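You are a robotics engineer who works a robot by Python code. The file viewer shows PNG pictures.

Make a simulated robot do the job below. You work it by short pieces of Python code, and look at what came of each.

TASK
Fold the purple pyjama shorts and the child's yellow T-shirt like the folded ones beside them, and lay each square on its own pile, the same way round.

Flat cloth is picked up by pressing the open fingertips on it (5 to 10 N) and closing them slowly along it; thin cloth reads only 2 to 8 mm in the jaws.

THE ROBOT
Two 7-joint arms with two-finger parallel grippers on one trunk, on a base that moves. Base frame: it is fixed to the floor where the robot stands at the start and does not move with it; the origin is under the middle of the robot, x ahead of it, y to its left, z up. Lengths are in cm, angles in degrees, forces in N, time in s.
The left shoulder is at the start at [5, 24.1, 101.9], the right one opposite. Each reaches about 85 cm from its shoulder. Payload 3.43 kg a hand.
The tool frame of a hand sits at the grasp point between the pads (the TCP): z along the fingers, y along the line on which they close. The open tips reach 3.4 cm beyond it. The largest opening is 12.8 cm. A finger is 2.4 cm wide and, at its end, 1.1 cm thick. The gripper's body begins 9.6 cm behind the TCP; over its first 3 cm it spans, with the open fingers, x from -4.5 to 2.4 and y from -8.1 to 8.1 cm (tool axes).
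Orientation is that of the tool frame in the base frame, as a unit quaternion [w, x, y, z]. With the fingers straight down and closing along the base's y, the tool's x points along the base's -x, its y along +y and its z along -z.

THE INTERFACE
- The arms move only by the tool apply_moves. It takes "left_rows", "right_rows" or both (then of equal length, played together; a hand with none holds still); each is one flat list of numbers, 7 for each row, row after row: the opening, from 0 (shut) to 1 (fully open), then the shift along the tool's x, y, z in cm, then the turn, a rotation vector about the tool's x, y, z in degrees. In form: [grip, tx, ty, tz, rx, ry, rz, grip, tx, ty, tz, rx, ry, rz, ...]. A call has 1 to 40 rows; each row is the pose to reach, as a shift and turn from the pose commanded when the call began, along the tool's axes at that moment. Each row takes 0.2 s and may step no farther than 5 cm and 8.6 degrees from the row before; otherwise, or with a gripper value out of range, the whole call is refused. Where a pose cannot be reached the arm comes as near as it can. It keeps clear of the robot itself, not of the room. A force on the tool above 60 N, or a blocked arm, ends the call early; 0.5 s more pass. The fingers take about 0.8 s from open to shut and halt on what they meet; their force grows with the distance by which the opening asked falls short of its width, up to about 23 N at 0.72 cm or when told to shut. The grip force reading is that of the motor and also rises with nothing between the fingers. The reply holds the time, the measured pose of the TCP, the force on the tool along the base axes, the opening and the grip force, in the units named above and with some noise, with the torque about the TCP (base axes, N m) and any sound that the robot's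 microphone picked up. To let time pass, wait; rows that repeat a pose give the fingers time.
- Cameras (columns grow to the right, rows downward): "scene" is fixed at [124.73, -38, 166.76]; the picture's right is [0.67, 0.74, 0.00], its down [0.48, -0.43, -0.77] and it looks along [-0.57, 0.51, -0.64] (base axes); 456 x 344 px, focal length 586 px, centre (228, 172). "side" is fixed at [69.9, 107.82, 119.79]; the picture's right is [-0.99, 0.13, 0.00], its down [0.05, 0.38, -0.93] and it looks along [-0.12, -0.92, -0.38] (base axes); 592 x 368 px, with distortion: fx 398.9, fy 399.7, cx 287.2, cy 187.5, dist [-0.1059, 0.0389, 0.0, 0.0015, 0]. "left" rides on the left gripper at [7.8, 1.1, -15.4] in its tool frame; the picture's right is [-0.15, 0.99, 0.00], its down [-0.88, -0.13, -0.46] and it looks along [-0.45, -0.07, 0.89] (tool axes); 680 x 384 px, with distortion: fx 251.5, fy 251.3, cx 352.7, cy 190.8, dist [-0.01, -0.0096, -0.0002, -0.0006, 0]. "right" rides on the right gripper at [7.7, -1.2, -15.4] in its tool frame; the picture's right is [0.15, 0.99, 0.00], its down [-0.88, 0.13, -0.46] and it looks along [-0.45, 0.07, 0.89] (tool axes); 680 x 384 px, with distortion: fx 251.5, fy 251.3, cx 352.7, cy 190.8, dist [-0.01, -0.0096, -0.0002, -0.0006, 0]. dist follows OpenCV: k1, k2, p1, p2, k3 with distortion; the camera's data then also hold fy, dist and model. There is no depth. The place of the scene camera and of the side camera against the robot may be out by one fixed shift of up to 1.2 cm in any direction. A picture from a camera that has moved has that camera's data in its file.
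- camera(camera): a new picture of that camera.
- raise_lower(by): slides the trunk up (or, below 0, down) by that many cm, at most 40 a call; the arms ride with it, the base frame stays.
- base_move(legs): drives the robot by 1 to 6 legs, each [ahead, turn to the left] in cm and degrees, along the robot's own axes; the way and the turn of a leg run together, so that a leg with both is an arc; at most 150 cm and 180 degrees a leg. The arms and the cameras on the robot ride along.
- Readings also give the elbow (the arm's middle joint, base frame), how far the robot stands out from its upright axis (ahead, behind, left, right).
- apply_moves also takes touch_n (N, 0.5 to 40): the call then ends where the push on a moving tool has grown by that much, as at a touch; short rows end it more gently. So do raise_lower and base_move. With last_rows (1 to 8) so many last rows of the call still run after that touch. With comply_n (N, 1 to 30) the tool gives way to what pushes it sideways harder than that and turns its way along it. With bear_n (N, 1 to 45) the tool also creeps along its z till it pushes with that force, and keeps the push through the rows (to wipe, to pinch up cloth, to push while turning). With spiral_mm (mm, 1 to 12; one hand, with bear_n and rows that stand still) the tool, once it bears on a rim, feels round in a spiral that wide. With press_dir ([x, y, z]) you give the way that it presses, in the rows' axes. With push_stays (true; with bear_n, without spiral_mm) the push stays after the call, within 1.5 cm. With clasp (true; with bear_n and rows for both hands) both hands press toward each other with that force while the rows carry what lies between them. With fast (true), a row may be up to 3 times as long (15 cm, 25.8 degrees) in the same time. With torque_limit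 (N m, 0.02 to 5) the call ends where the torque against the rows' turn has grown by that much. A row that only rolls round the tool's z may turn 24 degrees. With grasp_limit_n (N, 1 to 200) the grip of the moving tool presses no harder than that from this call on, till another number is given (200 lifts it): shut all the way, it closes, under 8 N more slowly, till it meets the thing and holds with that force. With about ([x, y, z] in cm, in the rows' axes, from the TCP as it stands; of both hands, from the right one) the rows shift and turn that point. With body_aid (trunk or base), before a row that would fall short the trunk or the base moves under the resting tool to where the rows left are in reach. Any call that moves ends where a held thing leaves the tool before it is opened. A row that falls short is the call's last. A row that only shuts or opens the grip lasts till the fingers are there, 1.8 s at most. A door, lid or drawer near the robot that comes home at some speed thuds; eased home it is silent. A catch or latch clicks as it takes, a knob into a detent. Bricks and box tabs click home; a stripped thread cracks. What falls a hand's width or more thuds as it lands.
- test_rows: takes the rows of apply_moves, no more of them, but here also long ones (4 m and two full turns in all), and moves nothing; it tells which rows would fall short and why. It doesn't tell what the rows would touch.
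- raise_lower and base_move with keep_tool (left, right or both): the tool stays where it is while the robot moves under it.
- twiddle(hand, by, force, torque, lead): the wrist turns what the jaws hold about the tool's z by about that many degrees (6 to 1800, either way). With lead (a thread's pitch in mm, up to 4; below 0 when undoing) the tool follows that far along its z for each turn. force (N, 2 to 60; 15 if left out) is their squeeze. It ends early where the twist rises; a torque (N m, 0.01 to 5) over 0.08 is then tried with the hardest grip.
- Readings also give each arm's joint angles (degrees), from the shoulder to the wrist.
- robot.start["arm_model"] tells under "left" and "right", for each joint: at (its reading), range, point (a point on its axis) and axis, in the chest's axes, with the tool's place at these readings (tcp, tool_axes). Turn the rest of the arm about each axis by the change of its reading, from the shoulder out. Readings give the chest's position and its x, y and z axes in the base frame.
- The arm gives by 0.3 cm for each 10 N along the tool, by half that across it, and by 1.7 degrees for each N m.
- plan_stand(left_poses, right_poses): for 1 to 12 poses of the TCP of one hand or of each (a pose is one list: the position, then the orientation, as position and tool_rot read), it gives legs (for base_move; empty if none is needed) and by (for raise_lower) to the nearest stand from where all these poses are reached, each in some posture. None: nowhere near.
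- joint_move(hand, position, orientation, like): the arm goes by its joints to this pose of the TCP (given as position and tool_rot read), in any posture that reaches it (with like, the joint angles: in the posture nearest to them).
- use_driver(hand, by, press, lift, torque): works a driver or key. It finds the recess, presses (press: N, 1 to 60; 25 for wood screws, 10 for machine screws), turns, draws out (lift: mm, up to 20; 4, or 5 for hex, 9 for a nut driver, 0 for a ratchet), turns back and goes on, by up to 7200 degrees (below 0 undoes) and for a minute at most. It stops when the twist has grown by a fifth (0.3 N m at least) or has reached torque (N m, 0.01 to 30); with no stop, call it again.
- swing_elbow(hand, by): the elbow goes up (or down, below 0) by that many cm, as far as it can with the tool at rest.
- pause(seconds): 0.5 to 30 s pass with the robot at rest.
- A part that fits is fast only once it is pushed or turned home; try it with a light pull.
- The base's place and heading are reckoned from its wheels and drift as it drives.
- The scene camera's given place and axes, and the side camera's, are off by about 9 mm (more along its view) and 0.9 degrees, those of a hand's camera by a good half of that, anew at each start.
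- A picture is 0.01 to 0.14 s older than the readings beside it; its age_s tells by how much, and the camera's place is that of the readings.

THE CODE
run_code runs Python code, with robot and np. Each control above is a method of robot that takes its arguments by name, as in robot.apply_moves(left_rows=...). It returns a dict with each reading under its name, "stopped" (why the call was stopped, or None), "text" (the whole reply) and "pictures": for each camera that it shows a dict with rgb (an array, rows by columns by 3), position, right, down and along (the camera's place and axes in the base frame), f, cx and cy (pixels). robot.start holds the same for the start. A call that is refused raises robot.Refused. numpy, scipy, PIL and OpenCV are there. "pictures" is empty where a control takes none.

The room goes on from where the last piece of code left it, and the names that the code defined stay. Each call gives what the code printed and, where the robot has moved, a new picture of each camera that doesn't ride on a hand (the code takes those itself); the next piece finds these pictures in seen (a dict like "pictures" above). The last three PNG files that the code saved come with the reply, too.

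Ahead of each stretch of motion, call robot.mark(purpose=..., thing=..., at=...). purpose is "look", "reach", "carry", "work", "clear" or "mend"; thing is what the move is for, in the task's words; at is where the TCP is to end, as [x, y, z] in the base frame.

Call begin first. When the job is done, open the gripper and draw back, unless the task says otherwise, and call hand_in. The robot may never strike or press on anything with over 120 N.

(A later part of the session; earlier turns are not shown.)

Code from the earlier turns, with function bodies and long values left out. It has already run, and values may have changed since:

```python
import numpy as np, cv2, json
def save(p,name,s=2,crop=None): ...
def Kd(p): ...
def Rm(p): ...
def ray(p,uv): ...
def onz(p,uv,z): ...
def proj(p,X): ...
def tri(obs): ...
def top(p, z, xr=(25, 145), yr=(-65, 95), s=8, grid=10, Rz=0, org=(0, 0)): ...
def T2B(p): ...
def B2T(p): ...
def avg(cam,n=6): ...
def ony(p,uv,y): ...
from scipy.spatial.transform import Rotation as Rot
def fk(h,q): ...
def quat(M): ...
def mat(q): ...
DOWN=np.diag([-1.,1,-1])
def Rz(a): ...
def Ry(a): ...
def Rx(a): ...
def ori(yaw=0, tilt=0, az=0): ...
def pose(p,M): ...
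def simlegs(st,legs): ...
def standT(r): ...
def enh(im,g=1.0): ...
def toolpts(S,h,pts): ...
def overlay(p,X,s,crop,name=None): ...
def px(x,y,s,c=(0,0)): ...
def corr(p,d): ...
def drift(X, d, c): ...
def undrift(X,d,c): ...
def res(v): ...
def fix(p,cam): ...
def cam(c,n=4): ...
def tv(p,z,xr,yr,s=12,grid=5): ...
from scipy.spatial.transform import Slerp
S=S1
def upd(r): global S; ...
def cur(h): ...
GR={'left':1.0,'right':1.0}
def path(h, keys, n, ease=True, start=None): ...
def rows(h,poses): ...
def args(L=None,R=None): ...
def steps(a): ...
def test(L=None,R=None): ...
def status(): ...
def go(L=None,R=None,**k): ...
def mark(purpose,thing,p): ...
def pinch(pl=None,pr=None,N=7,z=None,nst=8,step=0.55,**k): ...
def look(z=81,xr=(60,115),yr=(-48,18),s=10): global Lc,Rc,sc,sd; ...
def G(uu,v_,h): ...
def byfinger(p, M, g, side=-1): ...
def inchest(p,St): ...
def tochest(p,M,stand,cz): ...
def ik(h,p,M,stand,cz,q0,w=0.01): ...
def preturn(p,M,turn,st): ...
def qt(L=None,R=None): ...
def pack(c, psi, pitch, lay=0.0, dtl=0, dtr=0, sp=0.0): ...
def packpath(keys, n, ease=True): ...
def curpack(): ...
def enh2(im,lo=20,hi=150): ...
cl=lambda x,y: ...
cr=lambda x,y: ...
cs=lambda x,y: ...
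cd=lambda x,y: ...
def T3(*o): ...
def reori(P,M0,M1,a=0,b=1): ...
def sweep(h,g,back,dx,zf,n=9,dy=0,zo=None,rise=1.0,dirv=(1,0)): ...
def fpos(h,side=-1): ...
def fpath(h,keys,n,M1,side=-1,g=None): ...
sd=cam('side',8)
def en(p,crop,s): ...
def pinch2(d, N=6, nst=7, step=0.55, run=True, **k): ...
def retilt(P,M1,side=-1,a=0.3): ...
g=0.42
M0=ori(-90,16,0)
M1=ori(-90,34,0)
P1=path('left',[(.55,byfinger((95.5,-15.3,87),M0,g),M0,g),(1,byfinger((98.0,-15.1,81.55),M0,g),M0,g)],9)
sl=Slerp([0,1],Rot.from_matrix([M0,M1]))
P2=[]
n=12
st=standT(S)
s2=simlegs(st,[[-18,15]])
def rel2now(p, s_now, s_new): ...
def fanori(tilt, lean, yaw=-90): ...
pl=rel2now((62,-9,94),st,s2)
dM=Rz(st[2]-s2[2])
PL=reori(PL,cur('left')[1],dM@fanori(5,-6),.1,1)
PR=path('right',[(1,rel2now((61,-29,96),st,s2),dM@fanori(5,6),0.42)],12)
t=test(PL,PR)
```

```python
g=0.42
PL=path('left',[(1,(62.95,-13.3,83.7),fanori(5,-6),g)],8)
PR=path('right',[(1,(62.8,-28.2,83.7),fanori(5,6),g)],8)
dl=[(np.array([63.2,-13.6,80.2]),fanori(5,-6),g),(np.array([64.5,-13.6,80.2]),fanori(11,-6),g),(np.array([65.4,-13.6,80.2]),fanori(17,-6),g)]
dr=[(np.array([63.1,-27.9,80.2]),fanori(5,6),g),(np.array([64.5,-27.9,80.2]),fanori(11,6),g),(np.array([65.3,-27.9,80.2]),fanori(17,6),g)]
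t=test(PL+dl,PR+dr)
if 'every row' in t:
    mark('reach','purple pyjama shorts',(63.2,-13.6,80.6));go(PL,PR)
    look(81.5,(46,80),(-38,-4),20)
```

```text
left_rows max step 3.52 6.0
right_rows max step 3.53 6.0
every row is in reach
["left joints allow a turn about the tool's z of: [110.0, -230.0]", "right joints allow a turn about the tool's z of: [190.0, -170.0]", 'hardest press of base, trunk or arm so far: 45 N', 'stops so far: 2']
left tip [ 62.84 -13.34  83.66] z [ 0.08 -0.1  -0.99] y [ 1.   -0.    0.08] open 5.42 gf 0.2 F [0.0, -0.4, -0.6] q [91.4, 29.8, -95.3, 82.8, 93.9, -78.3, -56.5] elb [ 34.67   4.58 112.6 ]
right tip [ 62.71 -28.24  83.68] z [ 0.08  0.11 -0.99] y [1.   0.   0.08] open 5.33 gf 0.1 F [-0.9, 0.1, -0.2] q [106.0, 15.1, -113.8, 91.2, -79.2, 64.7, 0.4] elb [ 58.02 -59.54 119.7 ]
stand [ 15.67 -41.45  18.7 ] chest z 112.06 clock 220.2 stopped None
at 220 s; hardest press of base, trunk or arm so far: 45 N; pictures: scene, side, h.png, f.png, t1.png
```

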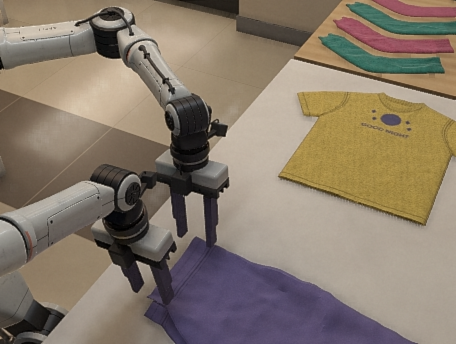

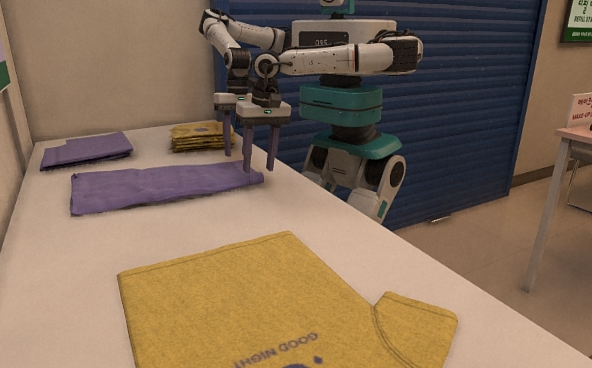

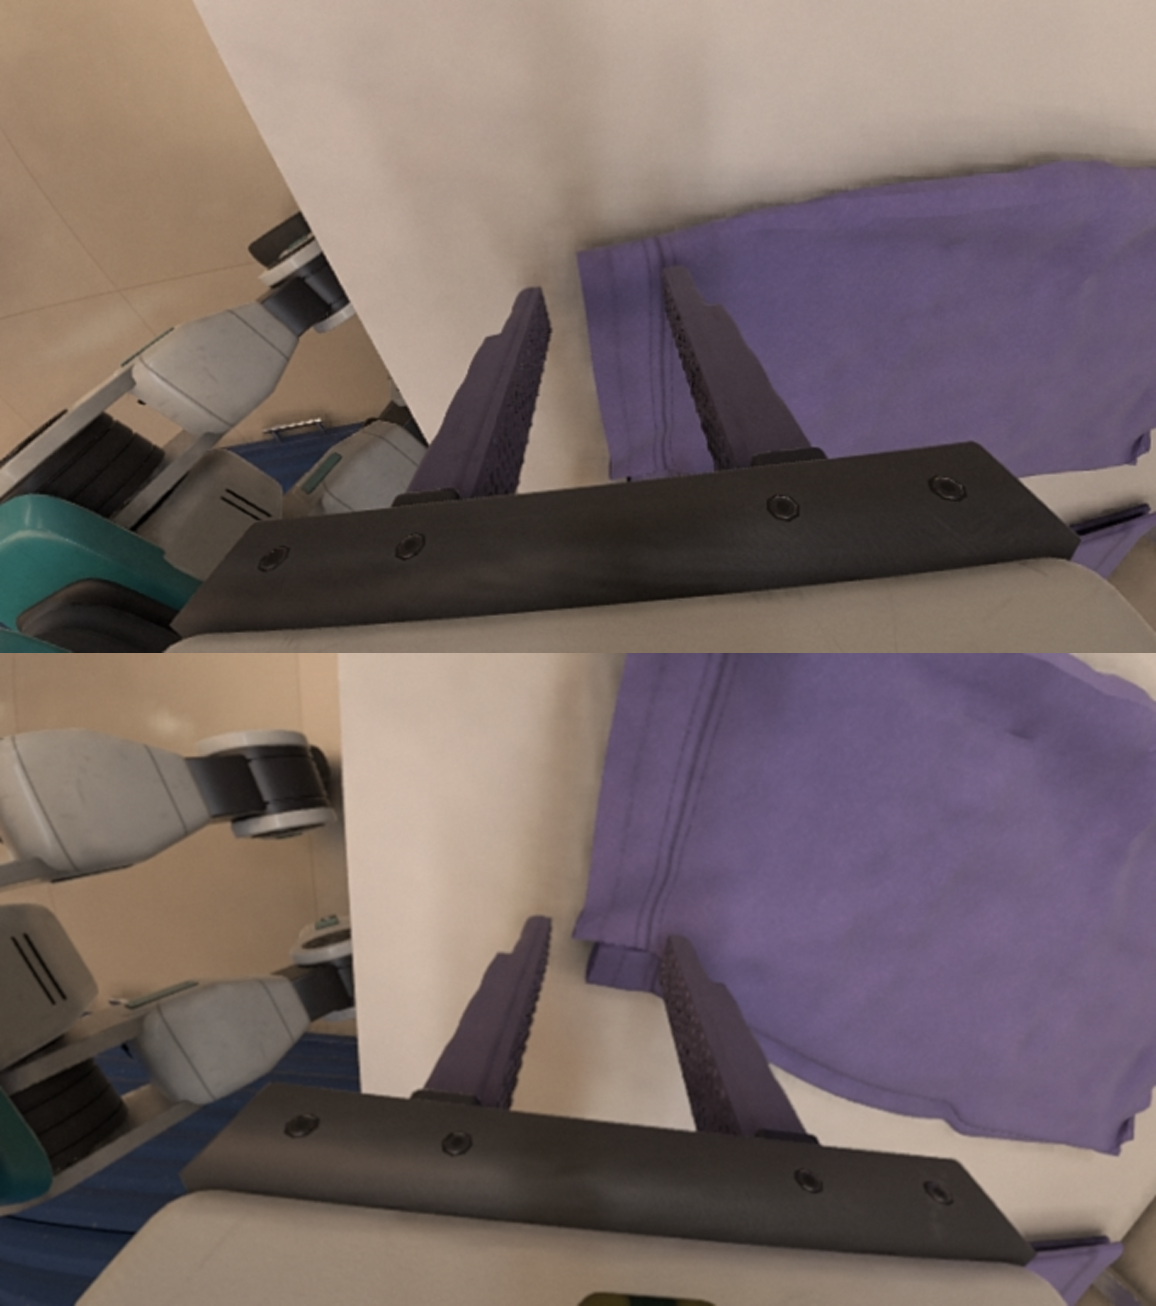

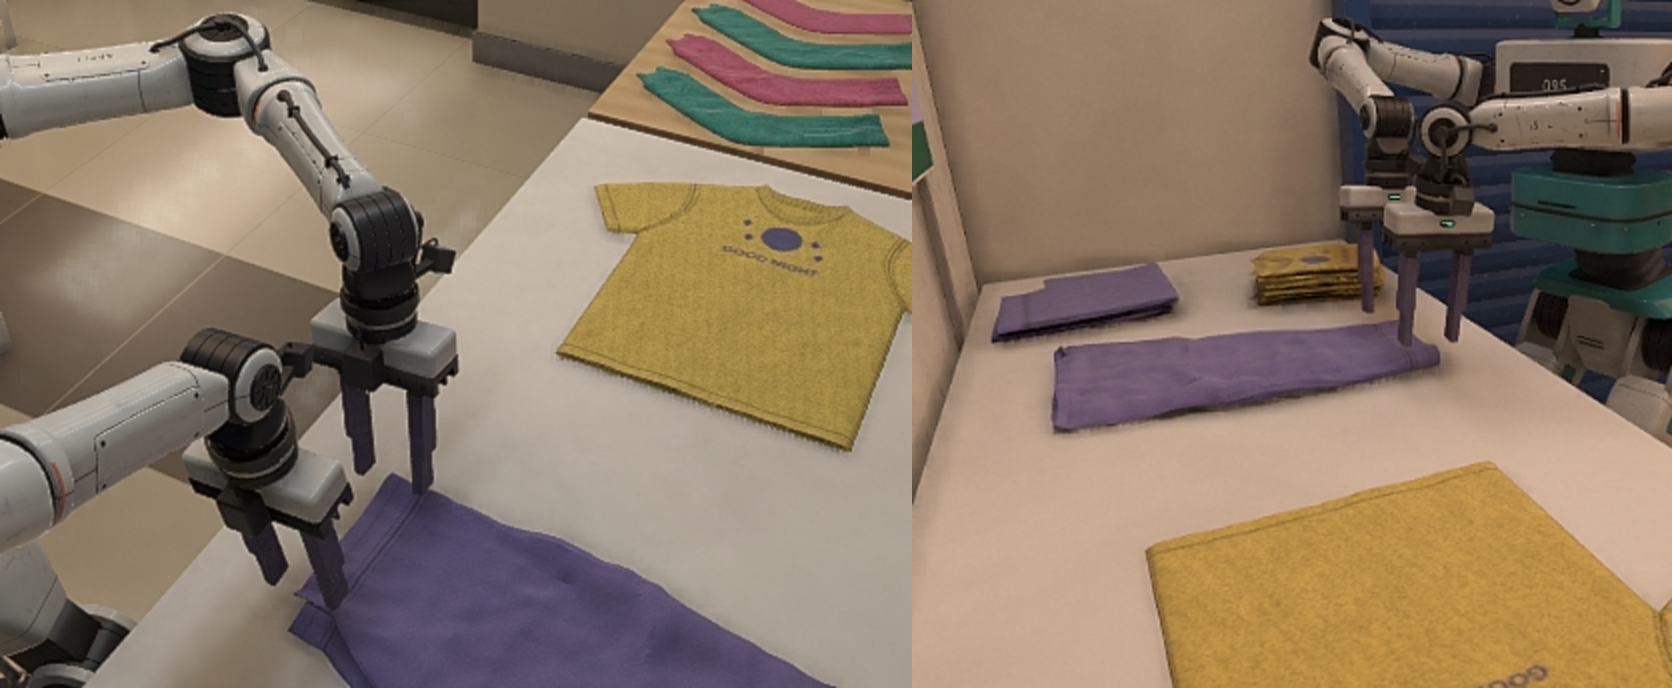

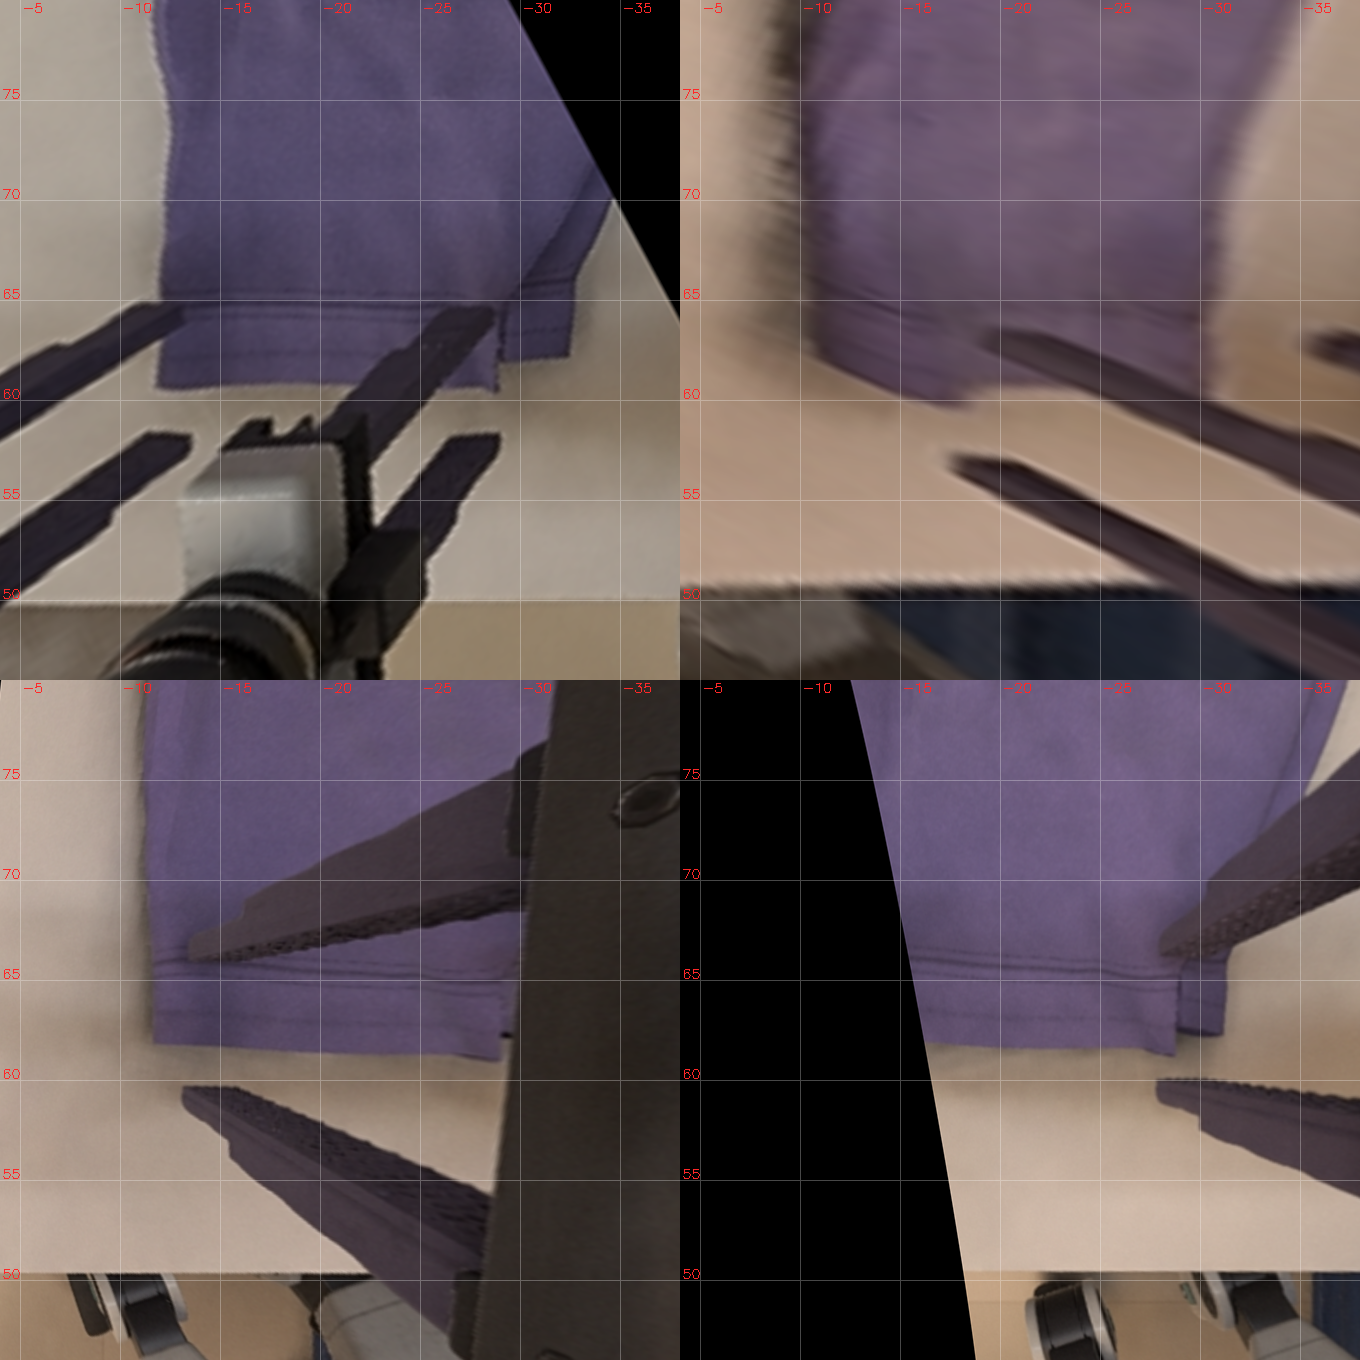

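```python
def edgepinch(d,N=6,nst=6,step=0.5,t0=5,t1=16,drag=0.5,run=True):
    # d: hand -> (tip centre at start height, lean, yaw); far finger (+y) stays, near finger sweeps in
    out={'left':None,'right':None};nc=int(np.ceil(max(GR[h] for h in d)*12.8/step))
    for h,(p,lean,yaw) in d.items():
        p0,M=cur(h);g=GR[h];p=np.array(p,float);M=fanori(t0,lean,yaw)
        seq=[(p0+(p-p0)*f,M,g) for f in(0.55,1.0)]+[(p,M,g)]*nst
        far=p+g*6.4*M[:,1];dv=Rz(yaw+90)@np.array([1.,0,0])
        for i in range(nc):
            u_=(i+1)/nc;gi=g*(1-u_);Mi=fanori(t0+(t1-t0)*u_**1.5,lean,yaw)
            ge=max(gi,0.06)
            seq.append((far-dv*drag*u_-ge*6.4*Mi[:,1],Mi,gi))
        seq+=[seq[-1]]*3;out[h]=seq
    if not run: return out
    return go(out['left'],out['right'],bear_n=N)
mark('work','purple pyjama shorts',(65,-13.6,80.6))
edgepinch({'left':((63.15,-13.4,82.0),-6,-90),'right':((63.05,-27.85,82.0),6,-90)},N=7)
look(81.5,(46,80),(-38,-4),20)
```

```text
["left joints allow a turn about the tool's z of: [120.0, -220.0]", "right joints allow a turn about the tool's z of: [160.0, -180.0]", 'hardest press of base, trunk or arm so far: 45 N', 'stops so far: 2']
left tip [ 65.18 -13.72  80.68] z [ 0.28 -0.11 -0.95] y [0.96 0.   0.28] open 1.12 gf 19.3 F [-0.8, -1.1, 7.7] q [86.8, 33.8, -95.9, 90.3, 81.8, -65.5, -51.0] elb [ 33.06   6.01 110.4 ]
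right tip [ 64.95 -27.51  80.62] z [ 0.28  0.11 -0.95] y [0.96 0.   0.28] open 0.68 gf 13.1 F [-3.8, 0.9, 6.8] q [105.6, 10.8, -119.8, 94.3, -94.3, 59.5, 12.8] elb [ 57.76 -57.32 119.4 ]
stand [ 15.67 -41.45  18.8 ] chest z 112.06 clock 224.7 stopped None
at 225 s; hardest press of base, trunk or arm so far: 45 N; pictures: scene, side, h.png, f.png, t1.png
```

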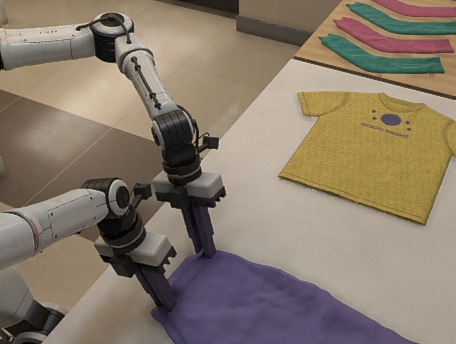

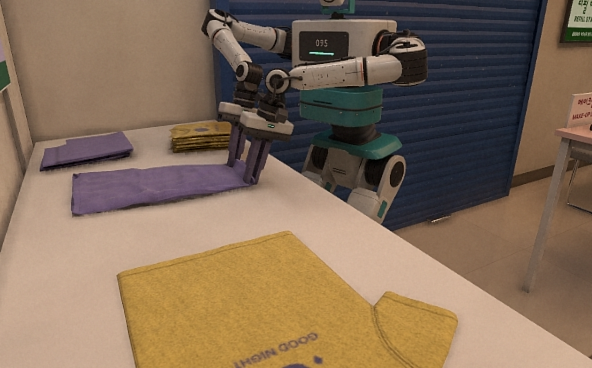

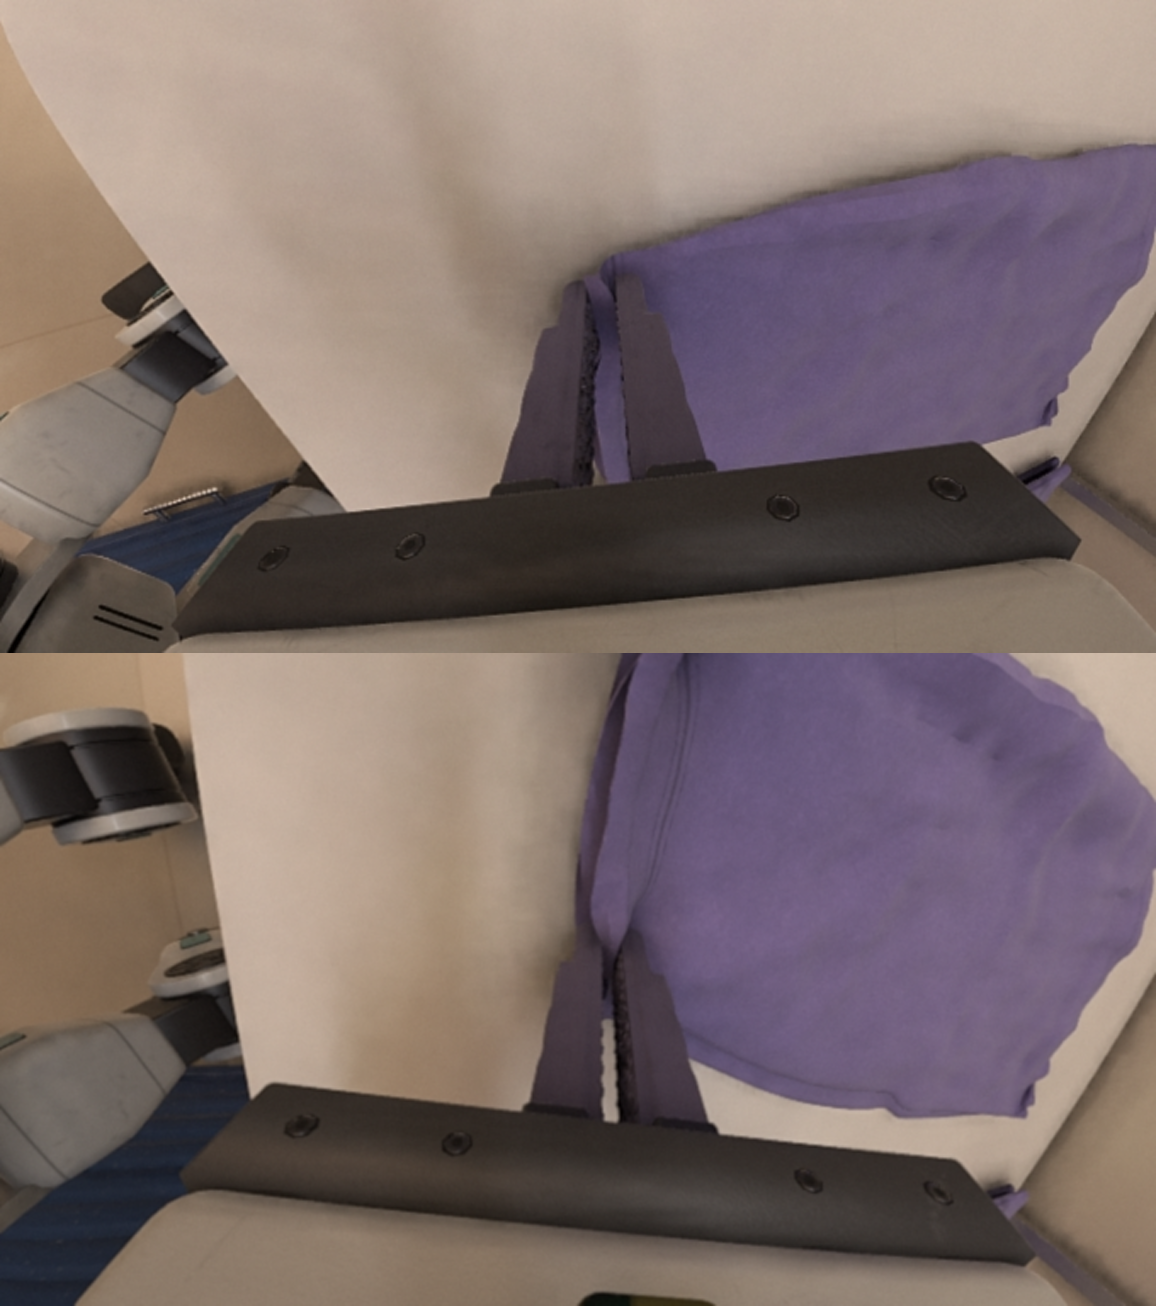

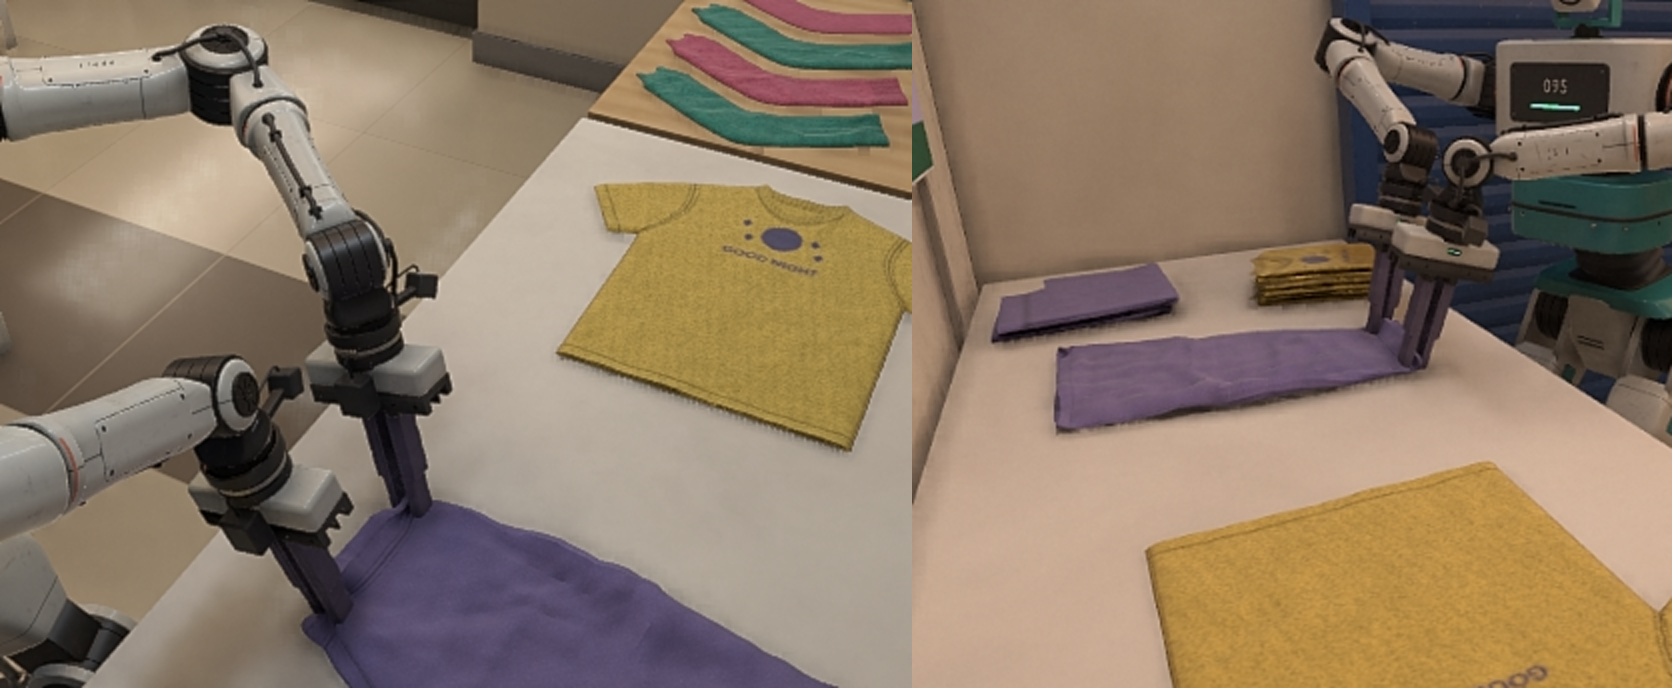

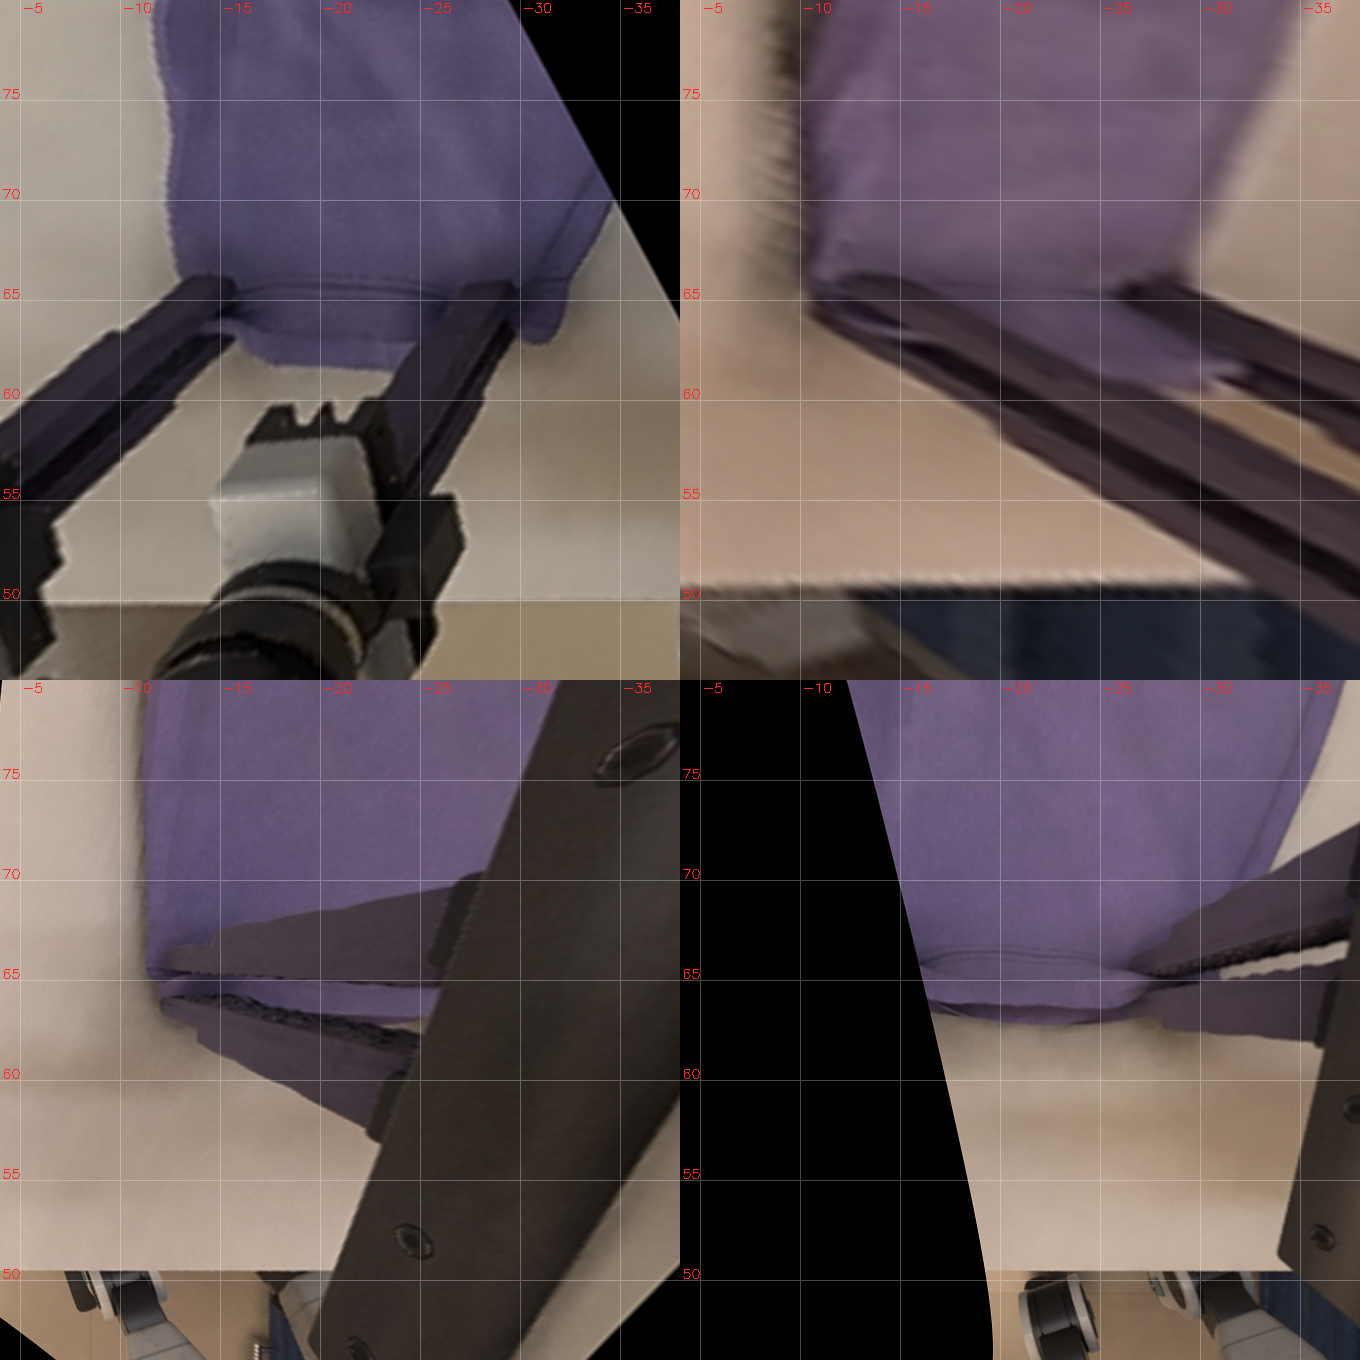

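```python
pl,ML=cur('left');pr,MR=cur('right')
PL=[(pl+[0,0,.1],ML,0)]+path('left',[(.4,pl+[-1,0,4],None,0),(1,(59.5,-13.6,89.5),None,0)],8)
PR=[(pr+[0,0,.1],MR,0)]+path('right',[(.4,pr+[-1,0,4],None,0),(1,(59.3,-27.7,89.5),None,0)],8)
t=test(PL,PR)
if 'every row' in t:
    mark('work','purple pyjama shorts',(59.5,-13.6,89.5));go(PL,PR)
    look(81.2,(46,110),(-46,-4),12)
    save(sd,'t1.png',6,(130,110,310,220))
```

```text
left_rows max step 1.62 0.0
right_rows max step 1.63 0.0
every row is in reach
["left joints allow a turn about the tool's z of: [120.0, -210.0]", "right joints allow a turn about the tool's z of: [180.0, -190.0]", 'hardest press of base, trunk or arm so far: 45 N', 'stops so far: 2']
left tip [ 59.52 -13.52  89.08] z [ 0.28 -0.1  -0.96] y [0.96 0.01 0.28] open 1.05 gf 18.3 F [1.4, 0.1, 1.5] q [94.5, 42.6, -90.7, 105.7, 86.8, -75.7, -45.3] elb [ 29.3    8.84 113.9 ]
right tip [ 59.47 -27.72  89.17] z [ 0.28  0.1  -0.95] y [0.96 0.   0.28] open 0.62 gf 11.5 F [0.4, 1.6, -2.5] q [115.7, 12.2, -112.0, 104.7, -86.8, 68.0, 18.0] elb [ 56.11 -58.65 124.7 ]
stand [ 15.67 -41.45  18.7 ] chest z 112.06 clock 227.0 stopped None
at 227 s; hardest press of base, trunk or arm so far: 45 N; pictures: scene, side, h.png, f.png, t1.png
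```

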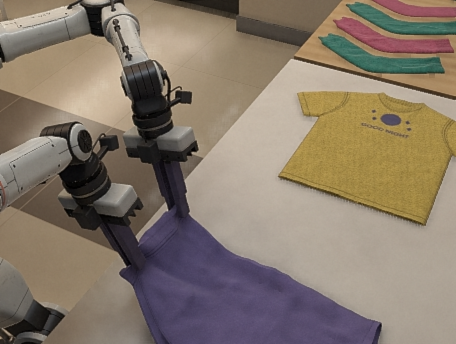

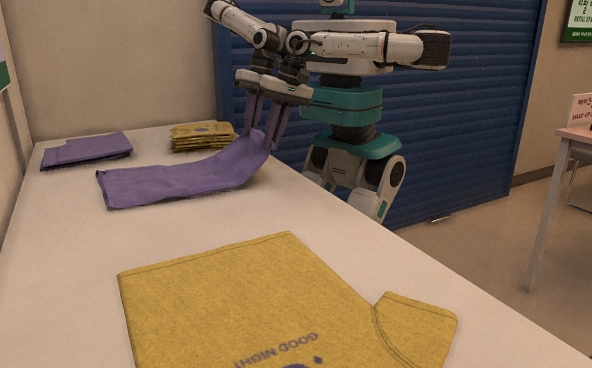

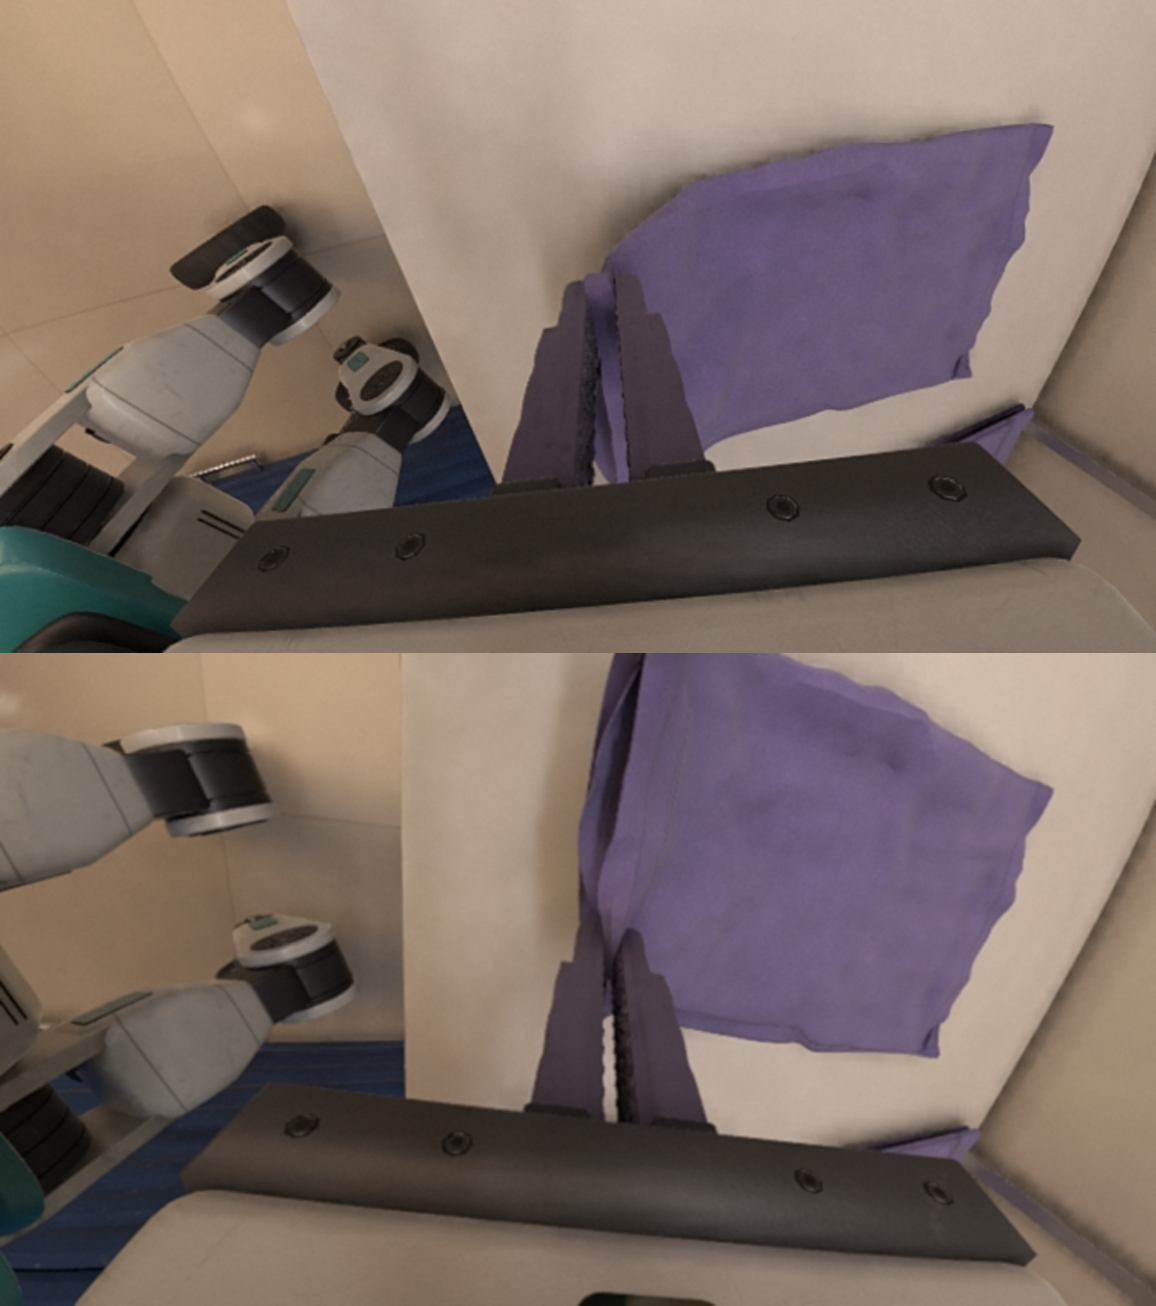

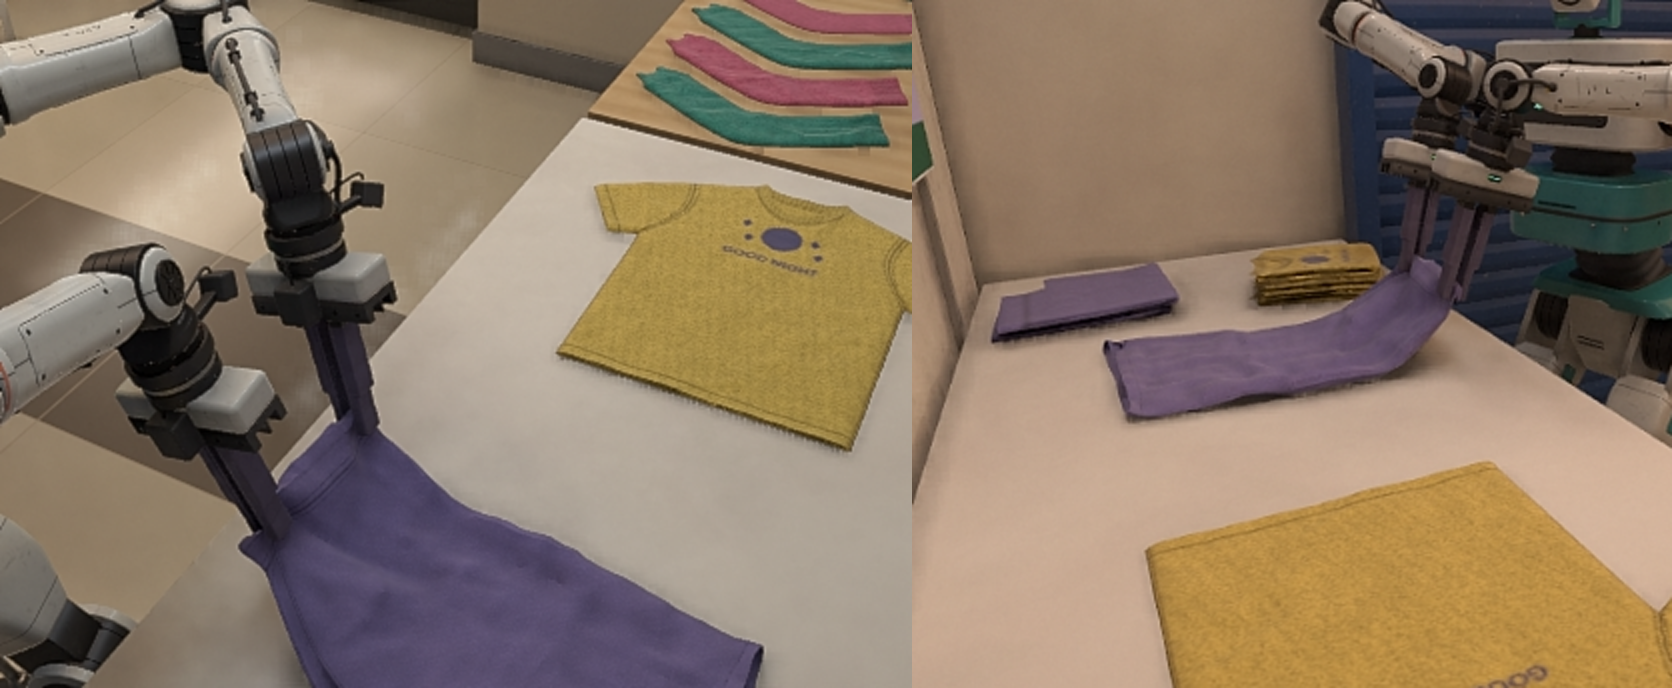

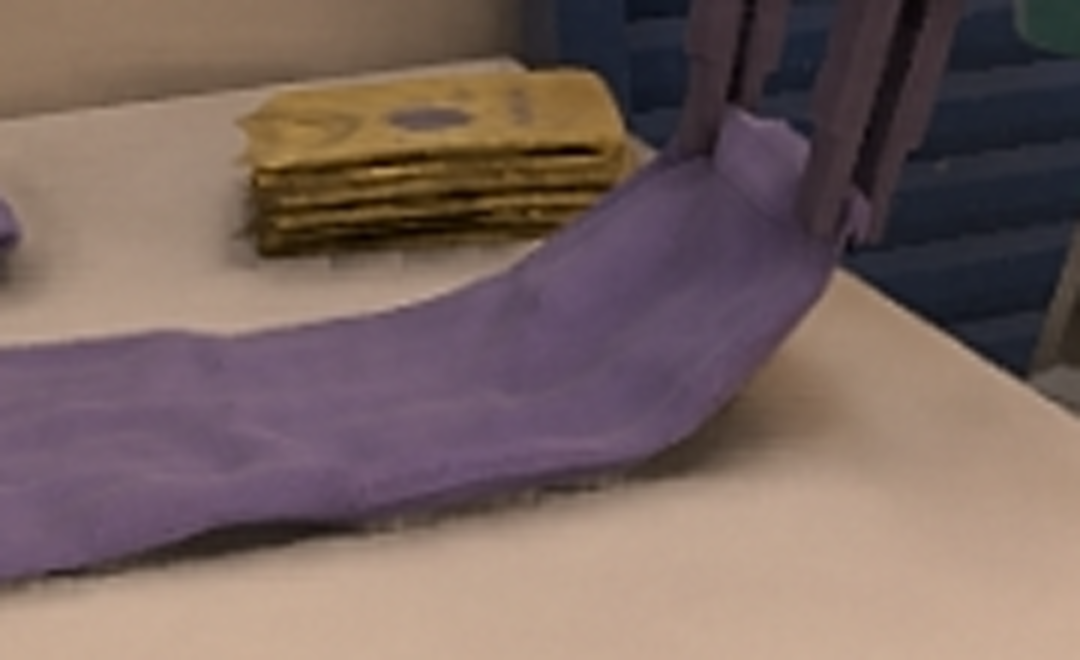

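```python
PL=path('left',[(1,(55,-13.2,101),fanori(10,-6),0)],9)
PR=path('right',[(1,(55,-27.5,101),fanori(10,6),0)],9)
t=test(PL,PR)
st=standT(S);s2=simlegs(st,[[-11,4]]);print(s2)
for p_ in (PL[-1][0],PR[-1][0]): print(rel2now(p_,s2,st))
if 'every row' in t:
    mark('work','purple pyjama shorts',(44,-13.4,101));go(PL,PR)
    r=upd(robot.base_move(legs=[[-11,4]]));status()
    look(81.2,(40,100),(-46,-4),13)
```

```text
left_rows max step 1.73 0.8
right_rows max step 1.71 0.9
every row is in reach
[  5.39 -45.34  22.7 ]
[ 42.65 -14.41 101.  ]
[ 43.64 -28.68 101.  ]
["left joints allow a turn about the tool's z of: [120.0, -220.0]", "right joints allow a turn about the tool's z of: [200.0, -180.0]", 'hardest press of base, trunk or arm so far: 45 N', 'stops so far: 2']
left tip [ 55.03 -13.15 101.05] z [ 0.18 -0.11 -0.98] y [ 0.98 -0.    0.18] open 1.08 gf 18.9 F [0.5, -2.3, -0.3] q [107.9, 42.6, -84.5, 102.6, 104.4, -92.4, -47.0] elb [ 28.21   8.49 119.6 ]
right tip [ 54.99 -27.51 100.95] z [ 0.17  0.11 -0.98] y [ 0.98 -0.    0.17] open 0.62 gf 11.5 F [0.1, 2.0, -2.9] q [124.8, 13.9, -99.8, 99.8, -67.8, 80.1, 11.0] elb [ 53.87 -60.18 129.2 ]
stand [ 15.67 -41.45  18.7 ] chest z 112.0 clock 229.5 stopped None
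left tip [ 42.74 -14.28 101.02] z [ 0.18 -0.1  -0.98] y [0.98 0.07 0.17] open 1.08 gf 19.2 F [0.7, -0.7, 0.0] q [107.8, 42.5, -84.5, 102.4, 104.6, -92.5, -47.1] elb [ 14.48   5.44 119.6 ]
right tip [ 43.7  -28.61 100.96] z [ 0.16  0.12 -0.98] y [0.98 0.07 0.17] open 0.62 gf 11.3 F [-1.2, 1.5, -2.3] q [124.8, 13.9, -99.8, 99.6, -67.6, 80.2, 10.9] elb [ 44.86 -61.31 129.2 ]
stand [  5.43 -45.56  22.7 ] chest z 112.0 clock 231.2 stopped None
at 232 s; hardest press of base, trunk or arm so far: 45 N; pictures: scene, side, h.png, f.png, t1.png
```

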